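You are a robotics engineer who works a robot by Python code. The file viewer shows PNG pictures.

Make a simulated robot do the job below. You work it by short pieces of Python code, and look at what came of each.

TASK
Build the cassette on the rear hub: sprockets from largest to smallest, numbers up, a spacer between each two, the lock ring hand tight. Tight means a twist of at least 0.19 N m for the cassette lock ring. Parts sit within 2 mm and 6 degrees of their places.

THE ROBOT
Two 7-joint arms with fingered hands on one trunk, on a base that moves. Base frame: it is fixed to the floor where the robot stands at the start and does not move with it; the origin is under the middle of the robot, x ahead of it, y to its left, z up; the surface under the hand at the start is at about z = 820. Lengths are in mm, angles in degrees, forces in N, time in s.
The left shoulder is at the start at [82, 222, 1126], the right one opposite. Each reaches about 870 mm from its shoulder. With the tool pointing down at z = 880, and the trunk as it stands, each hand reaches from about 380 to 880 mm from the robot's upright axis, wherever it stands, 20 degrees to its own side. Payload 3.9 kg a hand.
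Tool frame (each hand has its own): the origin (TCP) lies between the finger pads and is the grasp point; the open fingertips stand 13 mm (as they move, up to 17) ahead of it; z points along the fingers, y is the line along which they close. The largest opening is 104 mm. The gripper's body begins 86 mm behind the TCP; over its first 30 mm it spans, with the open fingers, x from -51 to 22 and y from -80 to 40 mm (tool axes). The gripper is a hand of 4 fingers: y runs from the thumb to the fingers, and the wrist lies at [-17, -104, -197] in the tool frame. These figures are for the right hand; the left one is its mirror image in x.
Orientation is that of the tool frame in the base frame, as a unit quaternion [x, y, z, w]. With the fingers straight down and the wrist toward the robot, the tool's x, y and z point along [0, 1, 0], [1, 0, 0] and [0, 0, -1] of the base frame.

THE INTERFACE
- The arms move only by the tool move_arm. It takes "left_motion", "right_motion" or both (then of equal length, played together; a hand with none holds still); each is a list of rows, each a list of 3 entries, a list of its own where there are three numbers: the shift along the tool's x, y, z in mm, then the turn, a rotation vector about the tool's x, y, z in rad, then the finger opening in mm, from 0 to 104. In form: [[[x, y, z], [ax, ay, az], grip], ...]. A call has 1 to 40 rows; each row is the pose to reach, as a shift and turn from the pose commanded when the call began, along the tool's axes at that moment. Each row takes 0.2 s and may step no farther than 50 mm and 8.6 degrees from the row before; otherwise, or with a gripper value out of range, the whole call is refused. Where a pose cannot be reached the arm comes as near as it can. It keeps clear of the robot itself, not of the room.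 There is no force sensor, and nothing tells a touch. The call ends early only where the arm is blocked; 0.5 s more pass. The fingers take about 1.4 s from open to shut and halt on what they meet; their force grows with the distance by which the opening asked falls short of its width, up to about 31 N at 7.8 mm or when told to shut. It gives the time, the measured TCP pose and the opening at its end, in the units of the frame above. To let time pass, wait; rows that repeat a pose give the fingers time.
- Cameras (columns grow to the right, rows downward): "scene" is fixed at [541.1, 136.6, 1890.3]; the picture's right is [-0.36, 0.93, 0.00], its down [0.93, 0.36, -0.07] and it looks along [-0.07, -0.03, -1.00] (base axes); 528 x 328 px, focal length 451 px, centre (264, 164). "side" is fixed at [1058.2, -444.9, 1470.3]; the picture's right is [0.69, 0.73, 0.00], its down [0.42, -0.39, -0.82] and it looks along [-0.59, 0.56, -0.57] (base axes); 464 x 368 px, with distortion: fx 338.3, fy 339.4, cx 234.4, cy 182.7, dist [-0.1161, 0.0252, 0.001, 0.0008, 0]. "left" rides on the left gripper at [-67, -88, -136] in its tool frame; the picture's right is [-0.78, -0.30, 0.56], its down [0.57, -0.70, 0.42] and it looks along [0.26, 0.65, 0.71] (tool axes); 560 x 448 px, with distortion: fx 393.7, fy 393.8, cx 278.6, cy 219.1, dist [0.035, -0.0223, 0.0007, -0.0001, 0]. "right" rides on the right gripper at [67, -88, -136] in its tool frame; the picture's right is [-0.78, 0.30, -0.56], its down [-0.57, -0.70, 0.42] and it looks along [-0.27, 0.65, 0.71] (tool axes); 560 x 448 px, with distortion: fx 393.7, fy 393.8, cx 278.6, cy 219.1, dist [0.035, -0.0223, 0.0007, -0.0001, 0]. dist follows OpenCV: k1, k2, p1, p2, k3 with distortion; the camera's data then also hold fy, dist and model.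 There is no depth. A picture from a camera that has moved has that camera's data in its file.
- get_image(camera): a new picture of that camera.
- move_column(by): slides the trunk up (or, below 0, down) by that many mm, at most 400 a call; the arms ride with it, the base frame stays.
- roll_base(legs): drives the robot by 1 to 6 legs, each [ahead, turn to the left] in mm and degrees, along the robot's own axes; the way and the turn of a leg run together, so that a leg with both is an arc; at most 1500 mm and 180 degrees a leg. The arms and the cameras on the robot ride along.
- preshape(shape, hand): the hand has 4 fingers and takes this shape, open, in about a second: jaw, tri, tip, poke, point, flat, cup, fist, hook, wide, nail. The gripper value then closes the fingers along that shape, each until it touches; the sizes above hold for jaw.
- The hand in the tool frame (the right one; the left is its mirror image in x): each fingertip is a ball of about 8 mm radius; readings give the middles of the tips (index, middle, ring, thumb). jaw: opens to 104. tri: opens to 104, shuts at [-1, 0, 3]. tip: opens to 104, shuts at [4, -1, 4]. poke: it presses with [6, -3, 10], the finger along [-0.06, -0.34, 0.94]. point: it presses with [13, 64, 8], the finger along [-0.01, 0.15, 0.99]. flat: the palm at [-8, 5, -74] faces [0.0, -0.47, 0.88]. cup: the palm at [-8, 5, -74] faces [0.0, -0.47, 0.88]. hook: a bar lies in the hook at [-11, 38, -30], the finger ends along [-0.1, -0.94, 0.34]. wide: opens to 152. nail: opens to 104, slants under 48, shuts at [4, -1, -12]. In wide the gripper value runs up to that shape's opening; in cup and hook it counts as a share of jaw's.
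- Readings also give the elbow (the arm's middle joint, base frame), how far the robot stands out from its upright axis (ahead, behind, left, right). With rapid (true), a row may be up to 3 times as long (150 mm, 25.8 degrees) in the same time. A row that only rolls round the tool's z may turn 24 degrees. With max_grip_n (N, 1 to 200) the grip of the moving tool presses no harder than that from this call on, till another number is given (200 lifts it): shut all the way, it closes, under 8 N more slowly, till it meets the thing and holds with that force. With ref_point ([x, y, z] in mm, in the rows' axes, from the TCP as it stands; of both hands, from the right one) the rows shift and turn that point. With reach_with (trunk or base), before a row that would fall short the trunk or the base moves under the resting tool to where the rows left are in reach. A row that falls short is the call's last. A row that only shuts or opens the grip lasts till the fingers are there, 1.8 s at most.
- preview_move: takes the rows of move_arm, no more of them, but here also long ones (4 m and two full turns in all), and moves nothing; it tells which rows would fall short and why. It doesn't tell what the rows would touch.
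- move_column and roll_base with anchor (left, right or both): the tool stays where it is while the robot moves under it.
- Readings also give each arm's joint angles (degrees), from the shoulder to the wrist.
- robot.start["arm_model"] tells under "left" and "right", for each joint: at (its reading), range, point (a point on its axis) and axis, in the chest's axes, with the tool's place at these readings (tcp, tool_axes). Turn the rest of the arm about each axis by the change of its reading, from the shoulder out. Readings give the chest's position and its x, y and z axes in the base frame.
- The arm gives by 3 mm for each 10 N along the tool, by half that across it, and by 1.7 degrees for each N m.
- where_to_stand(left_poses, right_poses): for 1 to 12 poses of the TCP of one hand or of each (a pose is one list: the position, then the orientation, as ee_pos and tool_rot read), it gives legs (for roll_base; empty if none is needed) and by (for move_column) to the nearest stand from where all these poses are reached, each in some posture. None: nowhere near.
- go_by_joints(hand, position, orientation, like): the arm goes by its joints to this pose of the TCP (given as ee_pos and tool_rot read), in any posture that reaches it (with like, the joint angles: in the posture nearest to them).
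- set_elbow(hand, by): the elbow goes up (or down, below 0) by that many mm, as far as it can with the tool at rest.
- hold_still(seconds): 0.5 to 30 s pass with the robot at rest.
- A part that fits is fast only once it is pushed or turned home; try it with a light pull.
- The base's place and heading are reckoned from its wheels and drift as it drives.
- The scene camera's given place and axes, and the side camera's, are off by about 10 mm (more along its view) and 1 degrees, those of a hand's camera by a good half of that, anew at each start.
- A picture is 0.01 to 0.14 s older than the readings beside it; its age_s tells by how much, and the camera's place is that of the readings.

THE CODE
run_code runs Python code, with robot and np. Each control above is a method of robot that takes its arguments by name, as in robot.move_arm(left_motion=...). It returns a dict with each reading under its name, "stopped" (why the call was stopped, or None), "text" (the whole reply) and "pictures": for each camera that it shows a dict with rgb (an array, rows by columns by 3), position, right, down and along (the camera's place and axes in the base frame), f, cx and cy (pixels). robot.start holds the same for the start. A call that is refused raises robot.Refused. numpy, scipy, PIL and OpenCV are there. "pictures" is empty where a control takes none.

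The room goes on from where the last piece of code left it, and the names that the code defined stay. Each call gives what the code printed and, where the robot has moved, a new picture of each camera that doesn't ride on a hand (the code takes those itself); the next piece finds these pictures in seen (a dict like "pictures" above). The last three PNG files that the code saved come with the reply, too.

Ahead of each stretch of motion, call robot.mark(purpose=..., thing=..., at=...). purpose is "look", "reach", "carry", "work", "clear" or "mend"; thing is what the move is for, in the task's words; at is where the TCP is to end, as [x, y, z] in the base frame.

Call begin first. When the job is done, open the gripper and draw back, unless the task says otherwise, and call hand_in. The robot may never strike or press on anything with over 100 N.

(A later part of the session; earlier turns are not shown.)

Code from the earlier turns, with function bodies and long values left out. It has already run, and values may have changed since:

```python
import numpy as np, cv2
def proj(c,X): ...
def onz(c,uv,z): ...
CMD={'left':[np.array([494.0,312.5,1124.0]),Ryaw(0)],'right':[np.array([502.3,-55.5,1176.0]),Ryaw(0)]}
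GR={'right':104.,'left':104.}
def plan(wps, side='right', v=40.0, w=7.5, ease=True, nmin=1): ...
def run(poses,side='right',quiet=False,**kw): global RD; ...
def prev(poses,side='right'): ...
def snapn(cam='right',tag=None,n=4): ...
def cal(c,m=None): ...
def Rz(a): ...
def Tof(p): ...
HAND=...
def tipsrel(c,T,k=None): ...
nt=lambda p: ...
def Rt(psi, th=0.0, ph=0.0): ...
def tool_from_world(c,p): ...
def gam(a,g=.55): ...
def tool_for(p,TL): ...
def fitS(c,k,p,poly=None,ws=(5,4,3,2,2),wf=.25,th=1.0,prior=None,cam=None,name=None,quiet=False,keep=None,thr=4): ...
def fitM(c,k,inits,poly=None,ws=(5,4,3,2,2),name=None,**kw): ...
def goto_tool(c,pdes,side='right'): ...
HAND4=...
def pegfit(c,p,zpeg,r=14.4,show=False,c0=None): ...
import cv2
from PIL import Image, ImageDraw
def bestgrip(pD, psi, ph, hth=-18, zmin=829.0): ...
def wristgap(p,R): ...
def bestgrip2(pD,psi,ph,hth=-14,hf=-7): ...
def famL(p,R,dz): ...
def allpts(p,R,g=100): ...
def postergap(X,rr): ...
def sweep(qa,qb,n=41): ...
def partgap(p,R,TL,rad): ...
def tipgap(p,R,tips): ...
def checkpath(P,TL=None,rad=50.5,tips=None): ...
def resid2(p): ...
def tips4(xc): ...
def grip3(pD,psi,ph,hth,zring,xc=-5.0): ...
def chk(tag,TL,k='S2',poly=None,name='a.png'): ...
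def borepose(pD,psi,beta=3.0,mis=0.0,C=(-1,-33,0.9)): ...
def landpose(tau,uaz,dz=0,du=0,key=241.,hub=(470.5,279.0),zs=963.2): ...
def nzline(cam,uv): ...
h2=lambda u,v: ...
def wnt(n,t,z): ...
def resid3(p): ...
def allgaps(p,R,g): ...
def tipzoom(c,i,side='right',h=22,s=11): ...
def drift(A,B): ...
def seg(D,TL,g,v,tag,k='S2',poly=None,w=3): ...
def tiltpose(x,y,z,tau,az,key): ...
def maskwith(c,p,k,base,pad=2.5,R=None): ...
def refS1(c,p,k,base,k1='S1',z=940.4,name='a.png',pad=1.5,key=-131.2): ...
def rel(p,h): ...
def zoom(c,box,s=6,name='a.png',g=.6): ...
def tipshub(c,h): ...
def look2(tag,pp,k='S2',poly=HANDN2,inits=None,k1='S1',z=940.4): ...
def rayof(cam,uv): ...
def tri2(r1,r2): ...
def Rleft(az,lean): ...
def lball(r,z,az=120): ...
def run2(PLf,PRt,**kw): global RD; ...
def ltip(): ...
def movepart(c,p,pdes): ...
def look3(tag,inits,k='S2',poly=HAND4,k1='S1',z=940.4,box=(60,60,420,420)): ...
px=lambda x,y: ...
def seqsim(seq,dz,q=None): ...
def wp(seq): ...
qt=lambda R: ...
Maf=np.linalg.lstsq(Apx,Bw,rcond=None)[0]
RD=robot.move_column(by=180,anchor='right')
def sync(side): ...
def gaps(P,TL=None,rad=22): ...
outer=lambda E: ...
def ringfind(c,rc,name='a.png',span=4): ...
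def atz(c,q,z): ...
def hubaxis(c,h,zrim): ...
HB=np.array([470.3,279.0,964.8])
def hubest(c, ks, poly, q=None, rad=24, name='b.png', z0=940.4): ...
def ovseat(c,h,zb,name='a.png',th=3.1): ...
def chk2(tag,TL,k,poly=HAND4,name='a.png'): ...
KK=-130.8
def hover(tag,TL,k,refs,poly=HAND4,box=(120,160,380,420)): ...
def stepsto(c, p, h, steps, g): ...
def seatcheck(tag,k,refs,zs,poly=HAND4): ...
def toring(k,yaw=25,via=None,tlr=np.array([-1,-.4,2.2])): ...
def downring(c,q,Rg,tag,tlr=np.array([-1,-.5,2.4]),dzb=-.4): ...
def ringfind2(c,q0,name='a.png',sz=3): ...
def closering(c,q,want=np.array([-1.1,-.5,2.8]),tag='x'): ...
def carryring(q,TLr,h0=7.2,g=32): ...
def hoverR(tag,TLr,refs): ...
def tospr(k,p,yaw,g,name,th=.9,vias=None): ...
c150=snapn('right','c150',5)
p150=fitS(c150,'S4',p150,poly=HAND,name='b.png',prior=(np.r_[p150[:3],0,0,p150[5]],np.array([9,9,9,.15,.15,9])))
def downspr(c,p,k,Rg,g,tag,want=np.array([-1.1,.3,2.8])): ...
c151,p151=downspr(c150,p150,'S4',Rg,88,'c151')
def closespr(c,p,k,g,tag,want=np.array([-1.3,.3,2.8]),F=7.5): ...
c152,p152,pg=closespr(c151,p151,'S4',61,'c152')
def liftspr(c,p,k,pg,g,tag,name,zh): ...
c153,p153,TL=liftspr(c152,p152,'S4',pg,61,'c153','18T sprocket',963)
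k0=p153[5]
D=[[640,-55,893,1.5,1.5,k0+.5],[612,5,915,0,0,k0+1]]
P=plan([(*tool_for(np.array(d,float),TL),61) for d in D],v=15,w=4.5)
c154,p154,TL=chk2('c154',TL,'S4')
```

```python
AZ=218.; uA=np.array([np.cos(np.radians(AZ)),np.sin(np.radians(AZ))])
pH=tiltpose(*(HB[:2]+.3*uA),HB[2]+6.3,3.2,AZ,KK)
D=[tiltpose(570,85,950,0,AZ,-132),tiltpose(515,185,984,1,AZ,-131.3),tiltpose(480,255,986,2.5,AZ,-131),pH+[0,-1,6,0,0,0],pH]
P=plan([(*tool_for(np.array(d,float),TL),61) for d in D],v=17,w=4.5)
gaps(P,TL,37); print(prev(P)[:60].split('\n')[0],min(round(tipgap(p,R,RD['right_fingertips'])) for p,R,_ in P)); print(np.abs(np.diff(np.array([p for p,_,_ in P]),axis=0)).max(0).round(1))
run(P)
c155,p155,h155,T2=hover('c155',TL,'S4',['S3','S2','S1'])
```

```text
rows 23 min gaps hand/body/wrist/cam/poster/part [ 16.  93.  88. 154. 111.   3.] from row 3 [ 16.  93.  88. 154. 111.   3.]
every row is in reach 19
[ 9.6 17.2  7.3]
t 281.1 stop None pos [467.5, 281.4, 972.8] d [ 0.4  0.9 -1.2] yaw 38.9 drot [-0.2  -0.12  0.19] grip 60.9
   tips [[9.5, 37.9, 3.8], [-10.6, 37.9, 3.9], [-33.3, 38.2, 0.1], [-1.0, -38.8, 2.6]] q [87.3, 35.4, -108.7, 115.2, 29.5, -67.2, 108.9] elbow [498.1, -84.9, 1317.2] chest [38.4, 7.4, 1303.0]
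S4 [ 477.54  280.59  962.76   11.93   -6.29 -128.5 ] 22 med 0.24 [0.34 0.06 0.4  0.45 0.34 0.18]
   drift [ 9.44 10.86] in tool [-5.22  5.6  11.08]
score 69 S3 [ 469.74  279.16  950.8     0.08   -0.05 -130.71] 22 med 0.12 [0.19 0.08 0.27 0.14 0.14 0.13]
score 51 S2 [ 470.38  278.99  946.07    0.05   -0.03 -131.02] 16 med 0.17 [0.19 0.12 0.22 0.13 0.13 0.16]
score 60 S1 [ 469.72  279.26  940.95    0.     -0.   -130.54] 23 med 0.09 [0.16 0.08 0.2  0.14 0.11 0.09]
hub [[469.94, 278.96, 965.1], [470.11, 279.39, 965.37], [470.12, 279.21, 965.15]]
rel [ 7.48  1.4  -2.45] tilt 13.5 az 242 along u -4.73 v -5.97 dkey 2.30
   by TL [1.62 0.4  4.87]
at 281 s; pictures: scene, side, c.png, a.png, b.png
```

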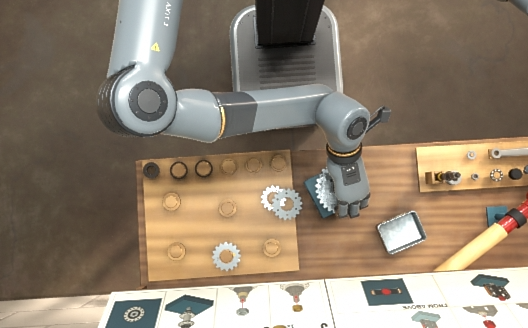

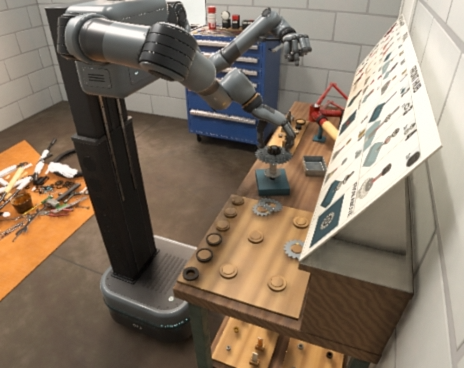

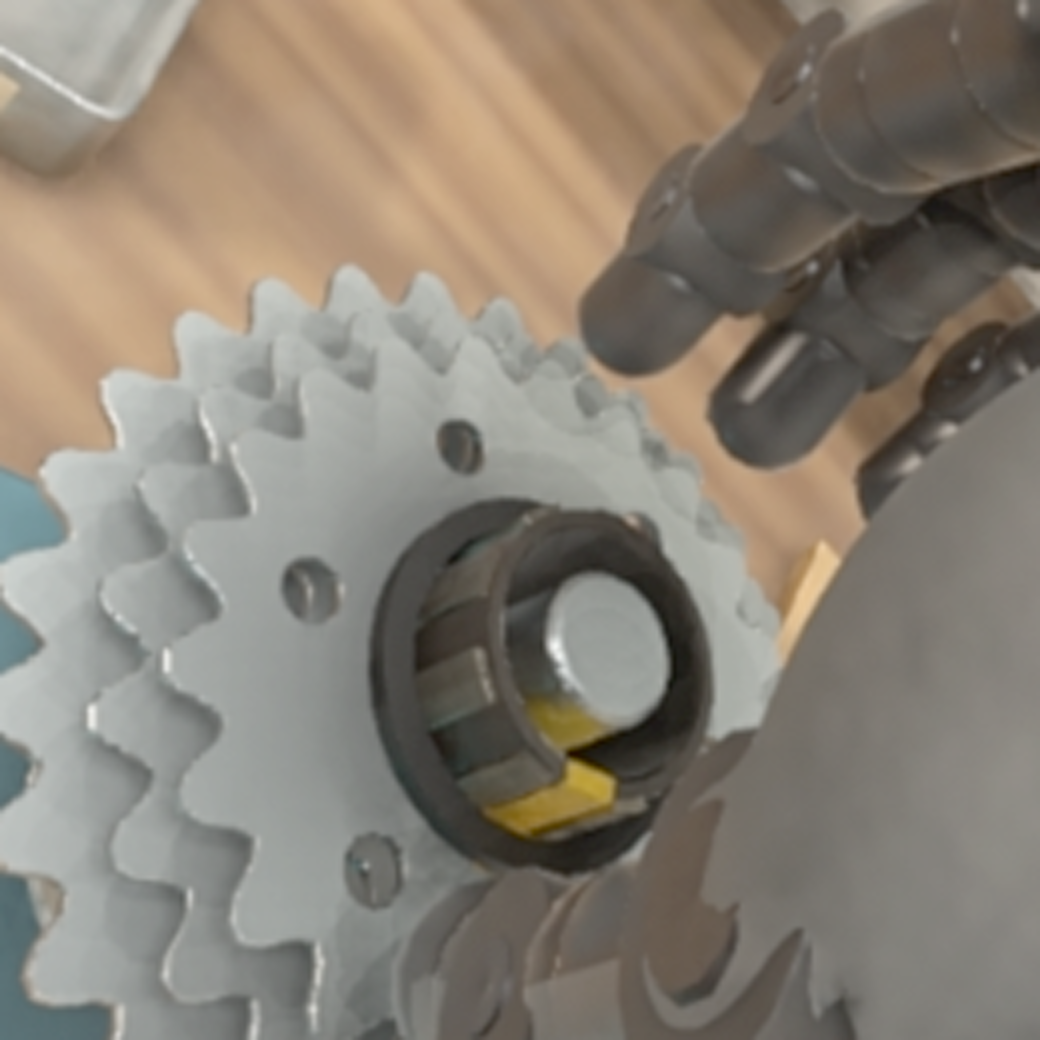

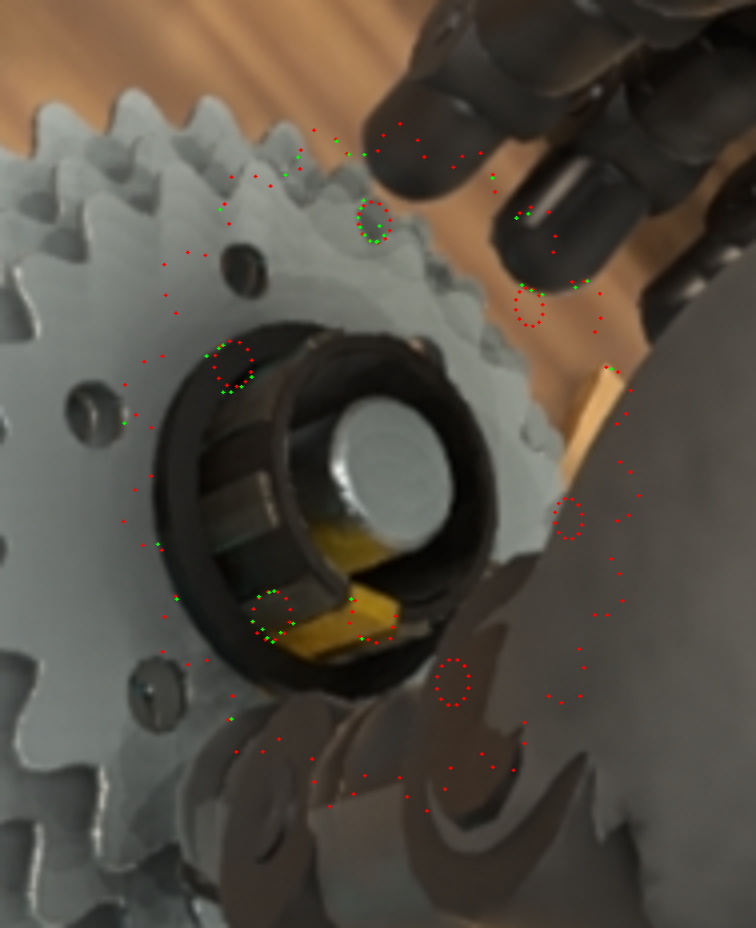

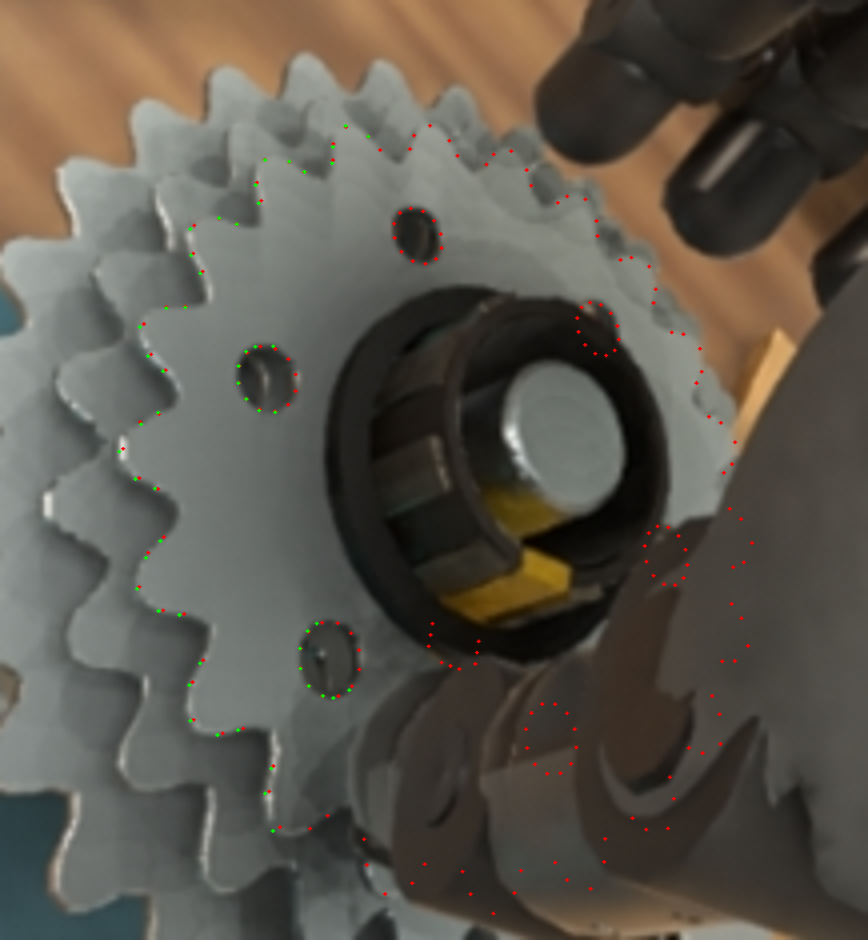

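```python
sc=snapn('scene','sc10',6); sd=snapn('side','sd10',6)
zoom(sc,(240,165,340,245),10,'a.png',.9); zoom(sd,(235,170,305,235),14,'b.png',.9)
print(RD['text'][-900:])
```

```text
, 0.502, 0.193, 0.302]
left_grip_width: 0.0
left_shape: poke
left_fingertips: [[-5.5, -9.9, -0.4], [11.3, -3.1, -46.1], [29.8, -7.2, -53.9], [-17.1, -3.0, -34.7]]
left_joint angles: [1.3, 32.0, 35.2, 115.7, 100.0, -80.4, -44.5]
left_elbow: [-41.8, 407.2, 1064.6]
right_ee_pos: [467.5, 281.4, 972.8]
right_tool_rot: [0.432, 0.9, 0.02, 0.052]
right_grip_width: 60.9
right_shape: wide
right_fingertips: [[9.5, 37.9, 3.8], [-10.6, 37.9, 3.9], [-33.3, 38.2, 0.1], [-1.0, -38.8, 2.6]]
right_joint angles: [87.3, 35.4, -108.7, 115.2, 29.5, -67.2, 108.9]
right_elbow: [498.1, -84.9, 1317.2]
right joints allow a turn about the tool's z of: [90.0, -200.0]
trunk travel left (down, up): [-756.0, 184.0]
robot x, y, heading: [36.5, 10.3, 26.0]
stands out: [576.0, 235.0, 572.0, 354.0]
chest position: [38.4, 7.4, 1303.0]
chest axes: [[0.9001, 0.4357, -0.0005], [-0.4357, 0.9001, -0.0003], [0.0003, 0.0005, 1.0]]
at 281 s; pictures: a.png, b.png
```

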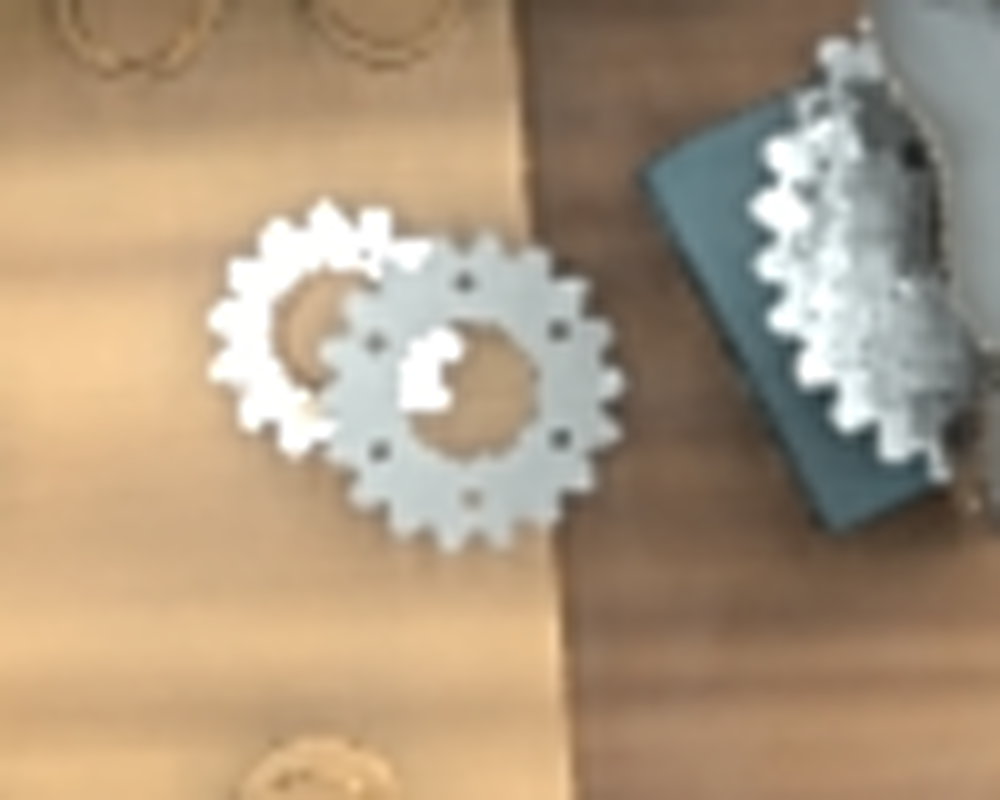

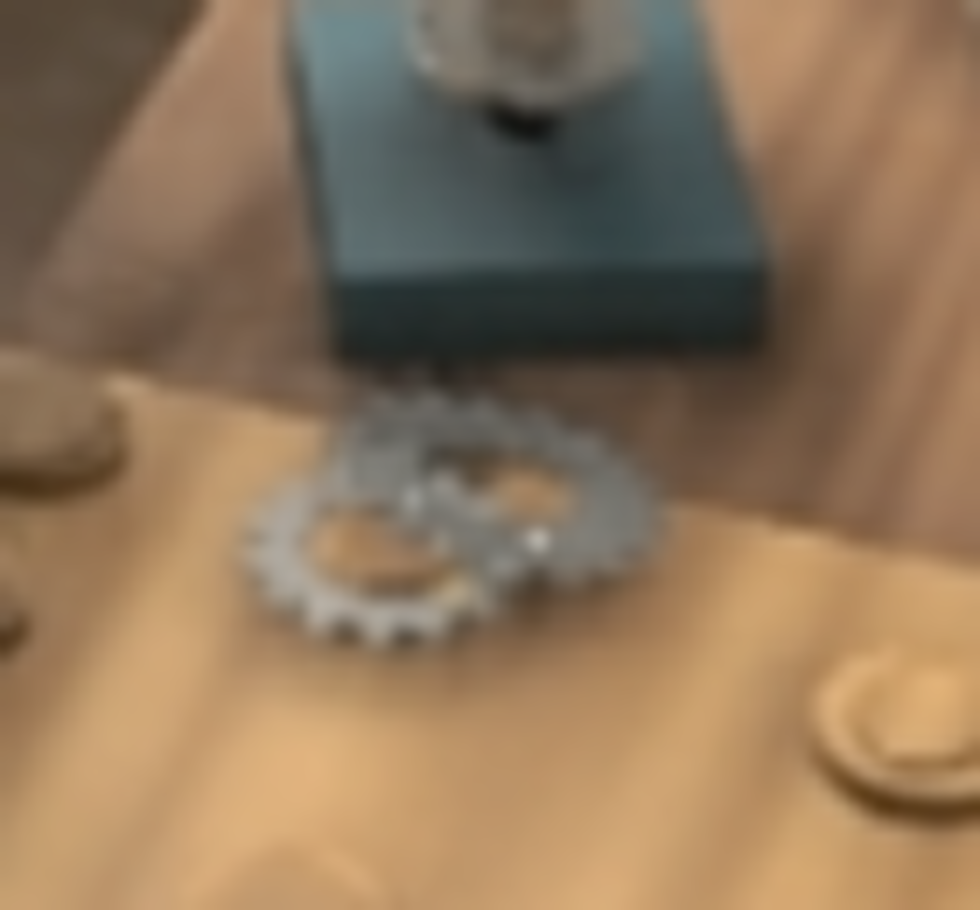

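```python
q4=np.r_[np.array([630.3,258.3,1])@Maf,838.]; print(q4)
p0,R0=CMD['right']; Rg=Rt(30,1); hov=q4+[0,-6,42]
robot.mark(purpose='mend',thing='18T sprocket',at=list(hov.round()))
P=plan([(p0+[2,-4,18],Rt(38,3),64),((520,215,985),Rt(34,1),76),((545,182,930),Rg,86),(hov,Rg,88)],v=30,w=6)
gaps(P); print(prev(P)[:60].split('\n')[0]); run(P,max_grip_n=30)
c156=snapn('right','c156',5); zoom(c156,(0,0,560,448),2,'a.png',.75); zoom(c156,(130,240,350,448),5,'b.png',.75)
```

```text
[550.60781699 187.28513294 838.        ]
rows 10 min gaps hand/body/wrist/cam/poster/part [24. 49. 61. 63. 94. 99.] from row 3 [28. 49. 61. 63. 94. 99.]
every row is in reach
t 283.6 stop None pos [550.9, 181.4, 880.0] d [ 0.3  0.1 -0. ] yaw 30.1 drot [ 0.16 -0.05  0.1 ] grip 89.3
   tips [[12.5, 52.1, 4.4], [-11.3, 52.2, 4.4], [-33.4, 51.8, 0.9], [-1.2, -53.1, 3.4]] q [73.0, 48.5, -112.6, 108.2, 16.8, -53.3, 112.3] elbow [500.1, -174.4, 1271.3] chest [38.4, 8.3, 1302.6]
at 284 s; pictures: scene, side, a.png, b.png
```

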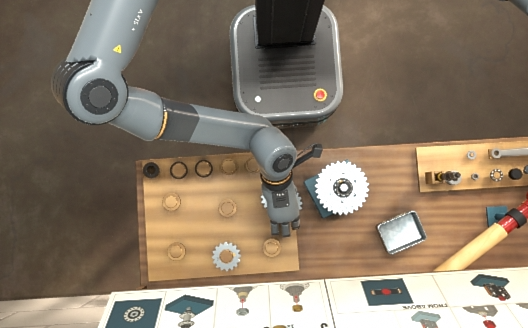

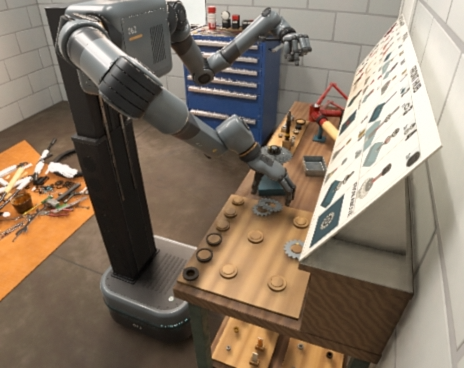

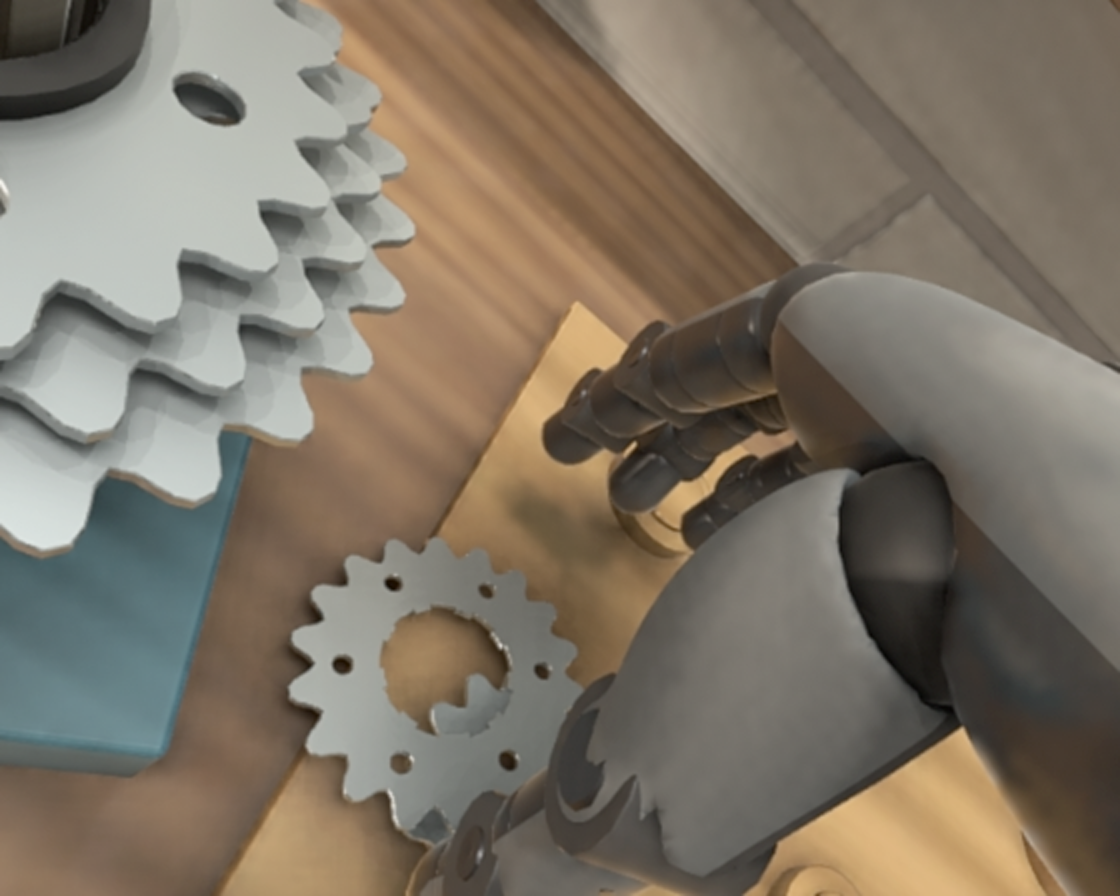

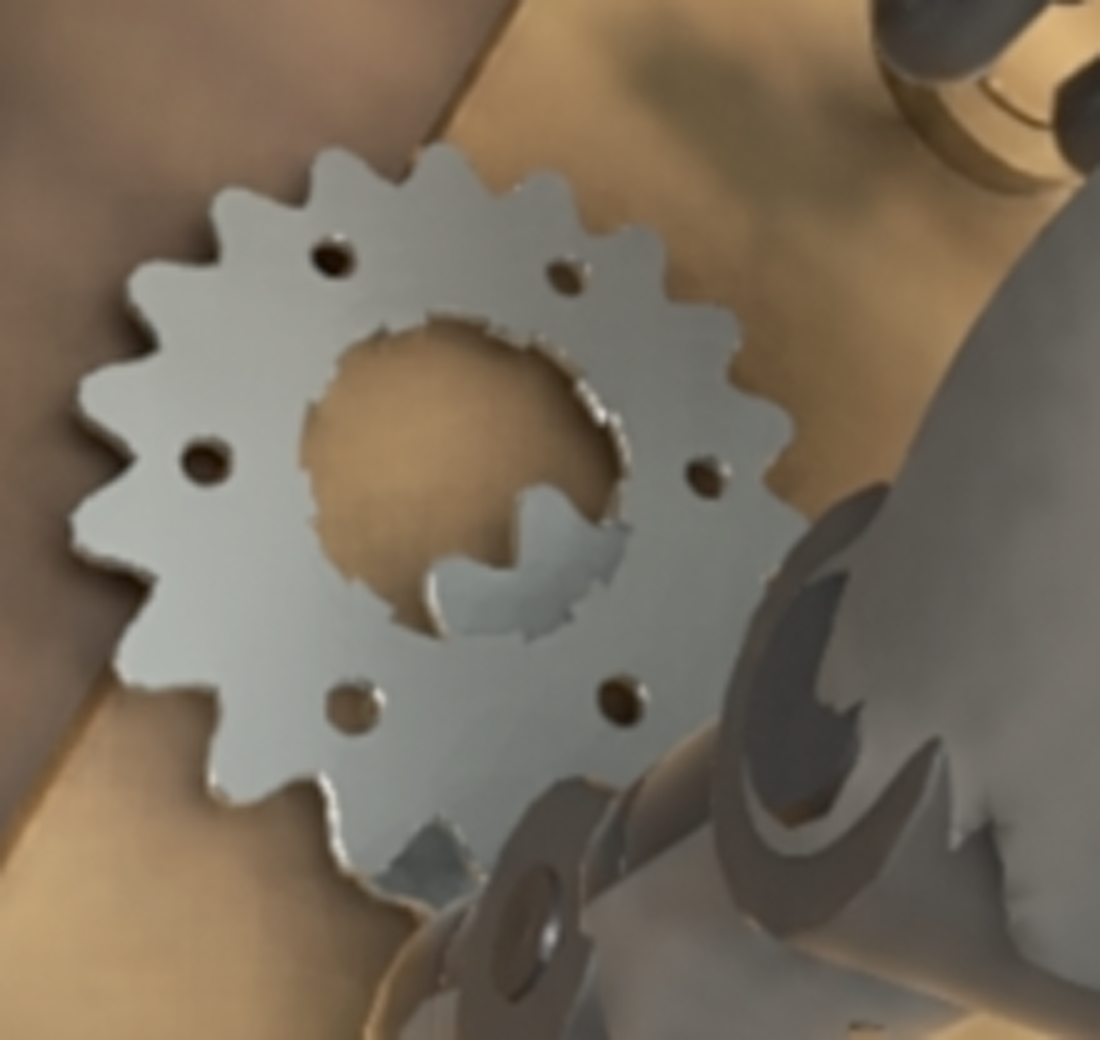

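```python
cam=cal(c156); cxy=np.array(onz(cam,(223,335),838)).ravel(); print(cxy)
inits=[tiltpose(*cxy[:2],838,t,az,k) for t,az in ((12,95),(12,70)) for k in range(0,60,4)]
nomark=lambda E,md: md[2][E['idx']]!=3
p156=fitM(c156,'S4',inits,poly=HAND,ws=(7,5,3,2,2),name='a.png',keep=nomark)
T=Tof(p156); tau=np.hypot(*p156[3:5]); az=np.degrees(np.arctan2(-p156[3],p156[4])); print('tilt',tau,az)
for a in range(0,360,30):
    X=T[0]+T[1]@Rz(-p156[5])@np.array([36.5*np.cos(np.radians(a)),36.5*np.sin(np.radians(a)),-.92]); print(a,X.round(1),'nt',np.round(nt(X),0))
for uv in ((288,151),(218,266),(152,377),(110,446)): X=np.array(onz(cam,uv,829.6)).ravel(); print('board edge',X.round(1),np.round(nt(X),1))
for uv in ((125,217),(80,378),(0,368)): X=np.array(onz(cam,uv,850)).ravel(); print('teal',X.round(1),np.round(nt(X),1))
```

```text
[548.25770781 183.7051075  838.        ]
score 117 S4 [549.05 184.15 838.13 -13.18   0.14  -4.97] 76 med 0.07 [0.11 0.02 0.19 0.13 0.12 0.05]
tilt 13.17667548877779 89.38723010225154
0 [585.5 183.9 837.1] nt [608. -82. 837.]
30 [580.7 201.7 833. ] nt [611. -64. 833.]
60 [567.3 214.7 830. ] nt [604. -46. 830.]
90 [549.  219.5 828.9] nt [590. -34. 829.]
120 [530.8 214.7 830.1] nt [571. -31. 830.]
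150 [517.4 201.7 833.2] nt [554. -37. 833.]
180 [512.5 183.9 837.3] nt [542. -51. 837.]
210 [517.4 166.2 841.5] nt [539. -69. 842.]
240 [530.8 153.2 844.5] nt [545. -86. 844.]
270 [549.1 148.4 845.6] nt [560. -98. 846.]
300 [567.3 153.2 844.4] nt [ 578. -102.  844.]
330 [580.7 166.2 841.3] nt [596. -96. 841.]
board edge [684.1 269.8 829.6] [733.5 -45.9 829.6]
board edge [572.6 216.  829.6] [609.8 -47.3 829.6]
board edge [512.3 186.2 829.6] [542.6 -48.7 829.6]
board edge [486.  173.6 829.6] [513.4 -49.  829.6]
teal [528.7 254.  850. ] [586.1   5.7 850. ]
teal [483.  201.8 850. ] [522.7 -22.1 850. ]
teal [464.4 218.2 850. ] [512.8   0.6 850. ]
at 284 s; pictures: a.png
```

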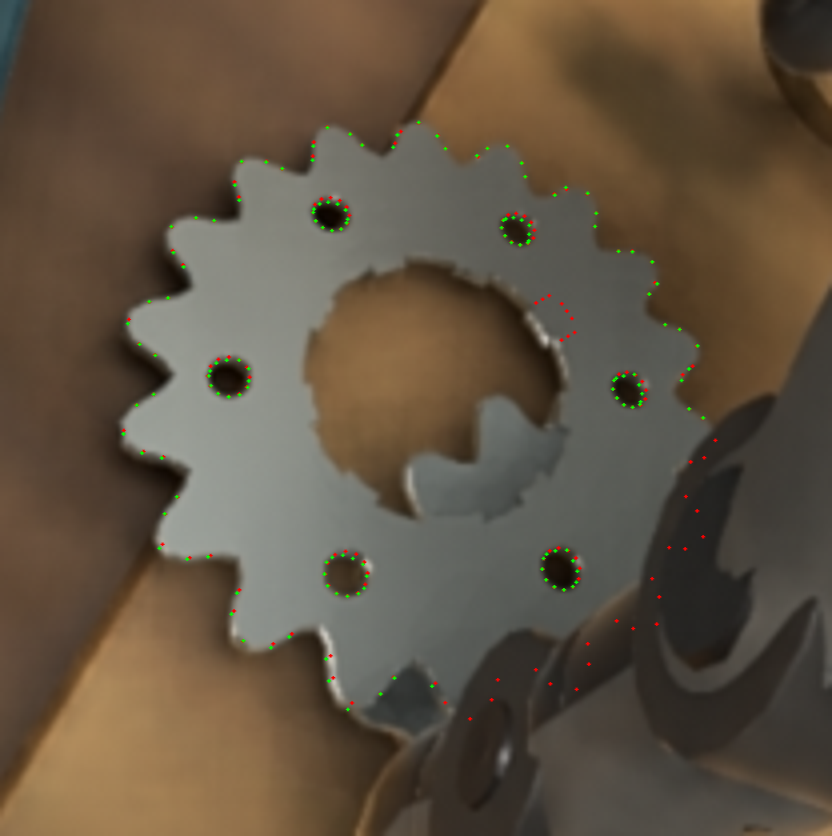

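```python
Rp=Rt(30,-8,8); tI=np.array([12.0,52.0,4.4])
def tipat(X,R=Rp,t=tI): return goto_tool(c156,np.array(X,float)-R@t)
A=[549,158.5,862]; B=[549,158.5,849.4]
P=plan([(tipat([553,165,870]),Rp,88),(tipat(A),Rp,88),(tipat([549,158.5,853]),Rp,88)],v=16,w=5)+[(tipat([549,158.5,851]),Rp,88),(tipat(B),Rp,88)]
gaps(P); print(prev(P))
robot.mark(purpose='mend',thing='18T sprocket',at=list(P[-1][0].round()))
run(P)
c157=snapn('right','c157',3); zoom(c157,(100,60,420,380),3,'a.png',.75)
p157=fitM(c157,'S4',[np.array([549,184,842,0,0,p156[5]]),np.array([549,184,841,-4,0,p156[5]]),p156],poly=HAND4,ws=(7,5,3,2,2),name='b.png',keep=nomark); tipsrel(c157,Tof(p157))
```

```text
rows 8 min gaps hand/body/wrist/cam/poster/part [ 49.  50.  64.  67. 104.  99.] from row 3 [ 55.  54.  75.  77. 126.  99.]
every row is in reach
right fingertips at the last pose, as now bent (base frame): [[548.0, 159.0, 850.0], [559.0, 139.0, 853.0], [571.0, 121.0, 860.0], [464.0, 96.0, 868.0]]
t 285.8 stop None pos [510.0, 124.3, 862.2] d [ 0.6  0.3 -1.4] yaw 30.1 drot [0.04 0.05 0.07] grip 89.3
   tips [[12.5, 52.1, 4.4], [-11.3, 52.2, 4.4], [-33.4, 51.8, 0.9], [-1.2, -53.1, 3.4]] q [76.5, 49.9, -117.3, 116.4, 26.9, -60.2, 106.4] elbow [501.5, -175.0, 1283.1] chest [37.1, 8.1, 1299.0]
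score 90 S4 [547.84 184.69 840.59  -7.81   0.59  -5.06] 57 med 0.09 [0.17 0.04 0.2  0.14 0.11 0.06]
   tip r 25.0 ang -83.6 h 5.7 
   tip r 47.2 ang -69.2 h 6.3 
   tip r 68.7 ang -64.6 h 10.4 
   tip r 122.4 ang -127.4 h 13.5 
   in tool [34.43 64.67  8.8 ] axis [-1.46 -3.48] tool [510.43 125.1  862.86]
at 286 s; pictures: scene, side, a.png, b.png
```

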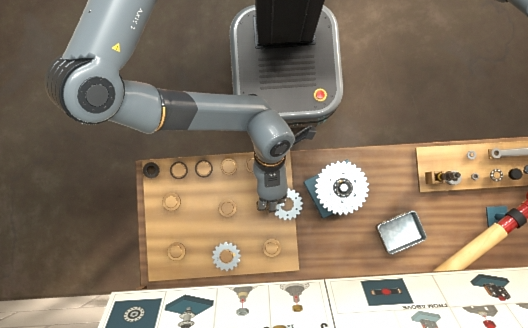

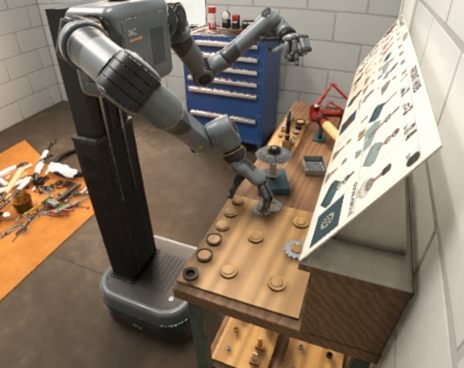

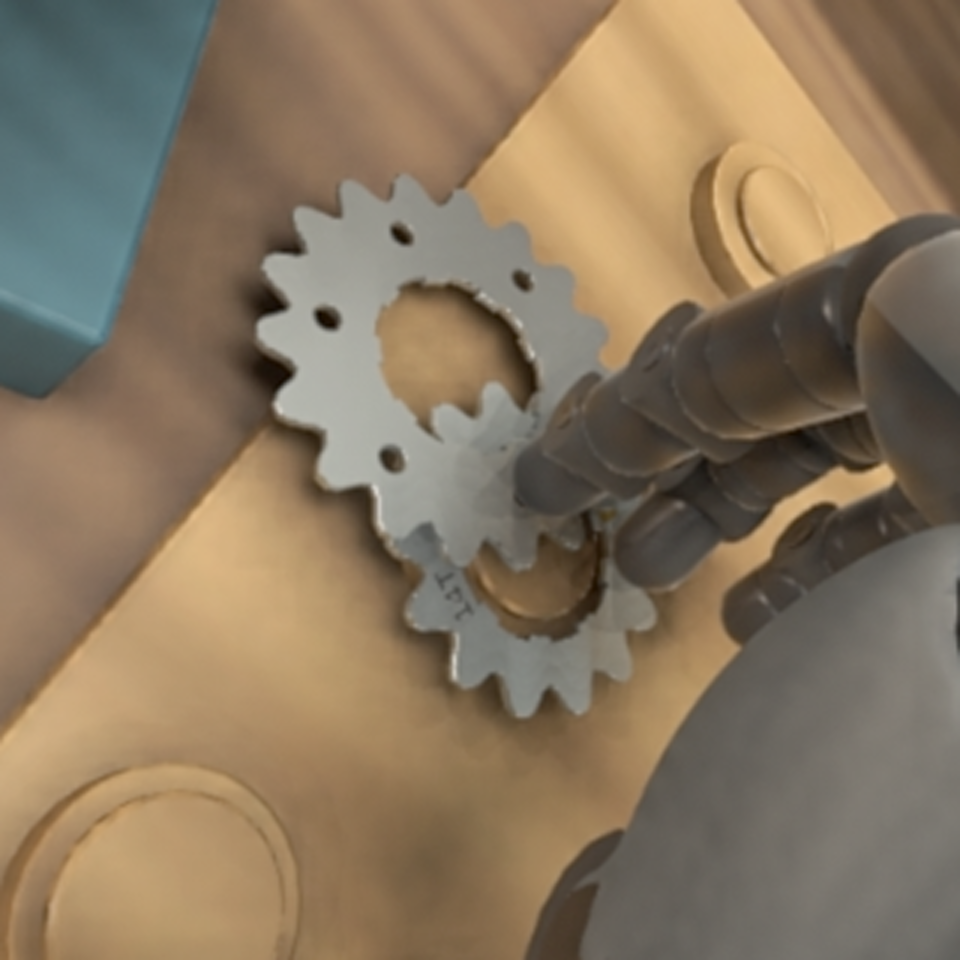

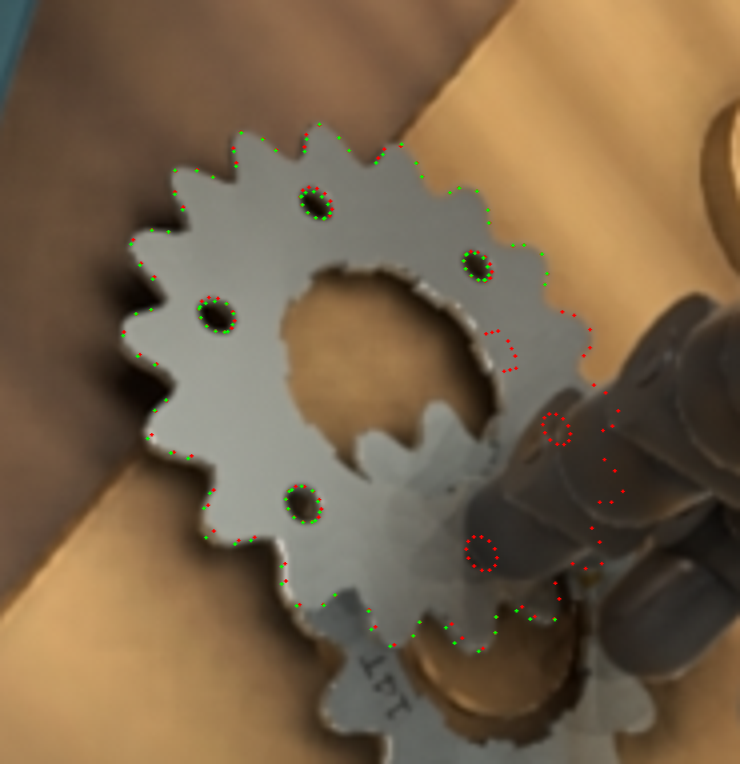

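```python
p0,R0=CMD['right']
run([(p0+[0,0,-1.5],R0,88),(p0+[0,0,-2.6],R0,88),(p0+[-.3,-4,-2.6],R0,88),(p0+[-.8,-10,-2.6],R0,88)])
c158=snapn('right','c158',3); zoom(c158,(100,60,420,380),3,'a.png',.75)
p158=fitM(c158,'S4',[np.array([547.5,184.7-d,842.5,0,0,p156[5]]) for d in (0,3,6,9)],poly=HAND4,ws=(7,5,3,2,2),name='b.png',keep=nomark); tipsrel(c158,Tof(p158))
```

```text
t 287.1 stop None pos [508.1, 112.9, 861.1] d [-0.5 -1.1  0.1] yaw 30.1 drot [ 0.28 -0.22  0.09] grip 88.5
   tips [[12.5, 52.1, 4.4], [-11.3, 52.2, 4.4], [-33.4, 51.8, 0.9], [-1.2, -53.1, 3.4]] q [75.8, 51.7, -117.9, 117.7, 24.7, -60.0, 106.7] elbow [496.5, -187.0, 1284.8] chest [36.7, 8.0, 1299.1]
score 92 S4 [548.96 183.65 842.46   0.11   0.01  -4.98] 63 med 0.08 [0.18 0.05 0.2  0.13 0.1  0.06]
   tip r 32.5 ang -85.6 h 6.6 
   tip r 54.0 ang -72.2 h 9.9 
   tip r 74.6 ang -67.0 h 16.5 
   tip r 127.4 ang -126.0 h 23.5 
   in tool [40.79 69.42  4.81] axis [-7.94 -7.6 ] tool [510.57 115.44 861.92]
at 287 s; pictures: scene, side, a.png, b.png
```

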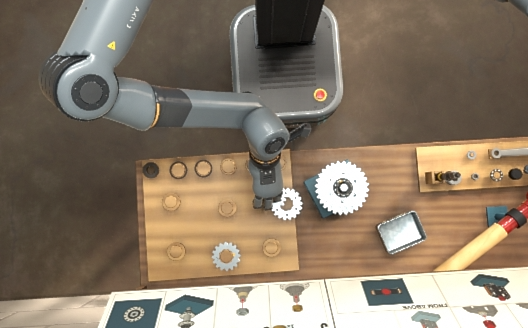

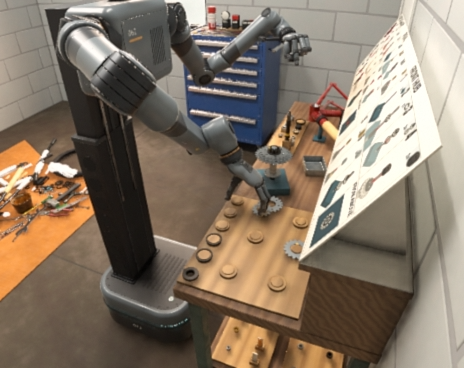

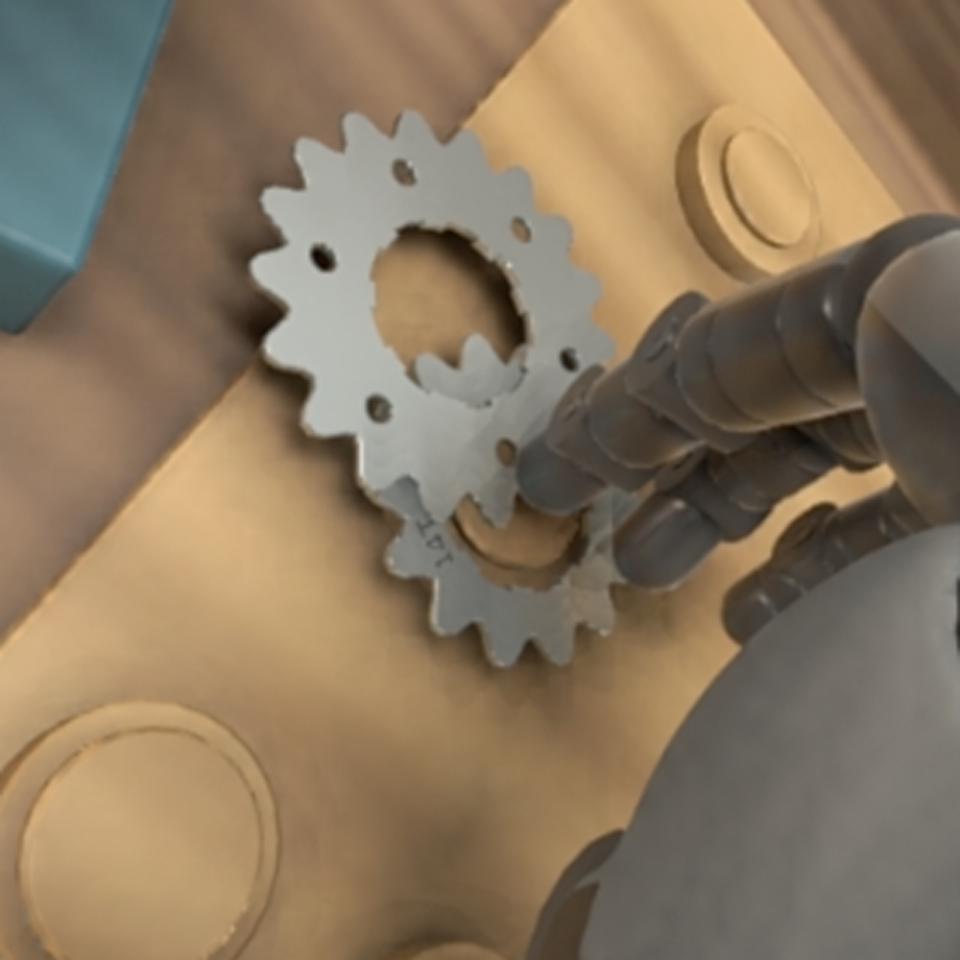

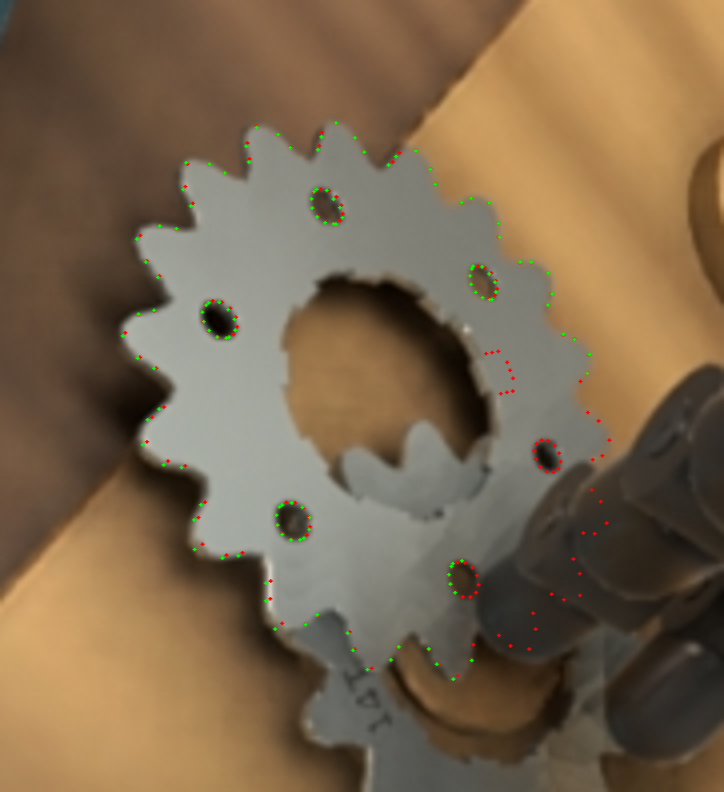

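```python
p0,R0=CMD['right']
run([(p0+[.5,8,0],R0,88),(p0+[.5,8,-2.0],R0,88),(p0+[.3,4,-2.0],R0,88),(p0+[0,-1,-2.0],R0,88)])
c159=snapn('right','c159',3); zoom(c159,(100,60,420,380),3,'a.png',.75)
p159=fitM(c159,'S4',[np.array([548.5,183.7-d,842.5,0,0,p156[5]]) for d in (0,3,6,9)],poly=HAND4,ws=(7,5,3,2,2),keep=nomark); tipsrel(c159,Tof(p159))
```

```text
t 288.4 stop None pos [506.9, 114.5, 860.8] d [-1.7  1.5  1.8] yaw 30.3 drot [ 0.63 -0.53  0.27] grip 88.6
   tips [[11.5, 53.0, 4.2], [-11.3, 52.2, 4.4], [-33.4, 51.8, 0.9], [-1.2, -53.1, 3.4]] q [75.2, 51.9, -117.6, 117.6, 23.9, -60.1, 106.8] elbow [499.5, -185.8, 1280.8] chest [36.6, 7.4, 1297.9]
score 89 S4 [547.55 182.21 842.47   0.22   0.13  -4.87] 62 med 0.10 [0.18 0.05 0.2  0.13 0.1  0.06]
   tip r 32.2 ang -83.9 h 6.6 
   tip r 53.2 ang -72.4 h 9.6 
   tip r 73.8 ang -67.1 h 16.1 
   tip r 127.2 ang -126.3 h 22.5 
   in tool [40.   69.33  4.83] axis [-7.81 -7.25] tool [508.92 114.51 861.27]
at 288 s; pictures: scene, side, a.png
```

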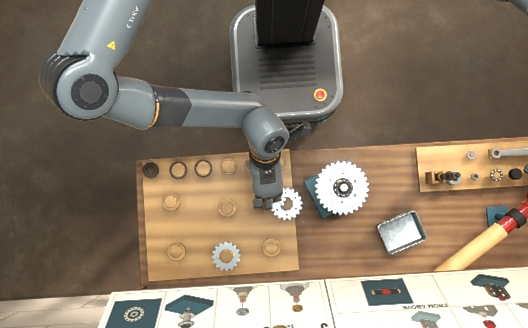

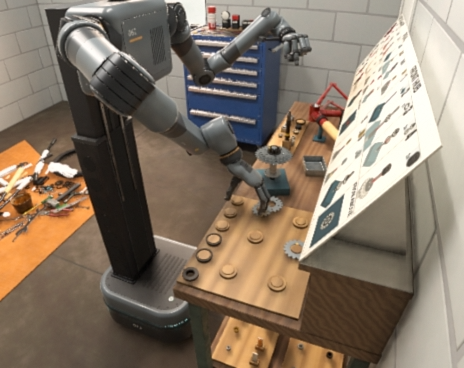

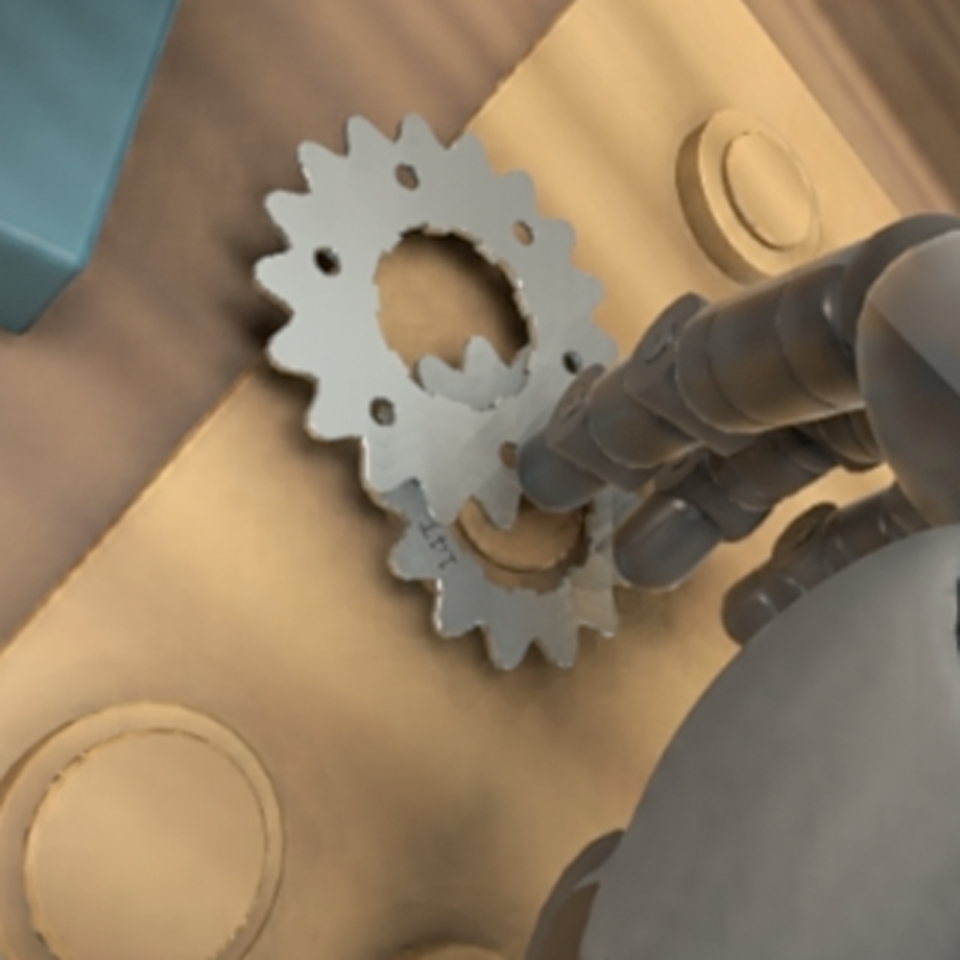

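```python
def unwarp(c,p,R=26,s=14):
    T=Tof(p); g=np.arange(-R,R,1/s); X,Y=np.meshgrid(g,-g); W=T[0]+np.c_[X.ravel(),Y.ravel()]@T[1][:,:2].T
    uv=proj(cal(c),W); im=cv2.remap(np.asarray(c['rgb']),uv[:,0].reshape(X.shape).astype(np.float32),uv[:,1].reshape(X.shape).astype(np.float32),cv2.INTER_CUBIC)
    im=gam(im,.75).copy()
    for a in range(0,360,20):
        q=(int((R+23*np.cos(np.radians(a)))*s)-12,int((R-23*np.sin(np.radians(a)))*s)+4); cv2.putText(im,str(a),q,cv2.FONT_HERSHEY_SIMPLEX,.45,(255,0,0),1)
    return im
Image.fromarray(np.hstack([unwarp(c150,p150),unwarp(c153,p153)])).save('a.png')
Image.fromarray(np.hstack([unwarp(c156,p156),unwarp(c158,p158)])).save('b.png')
```

```text
at 288 s; pictures: a.png, b.png
```

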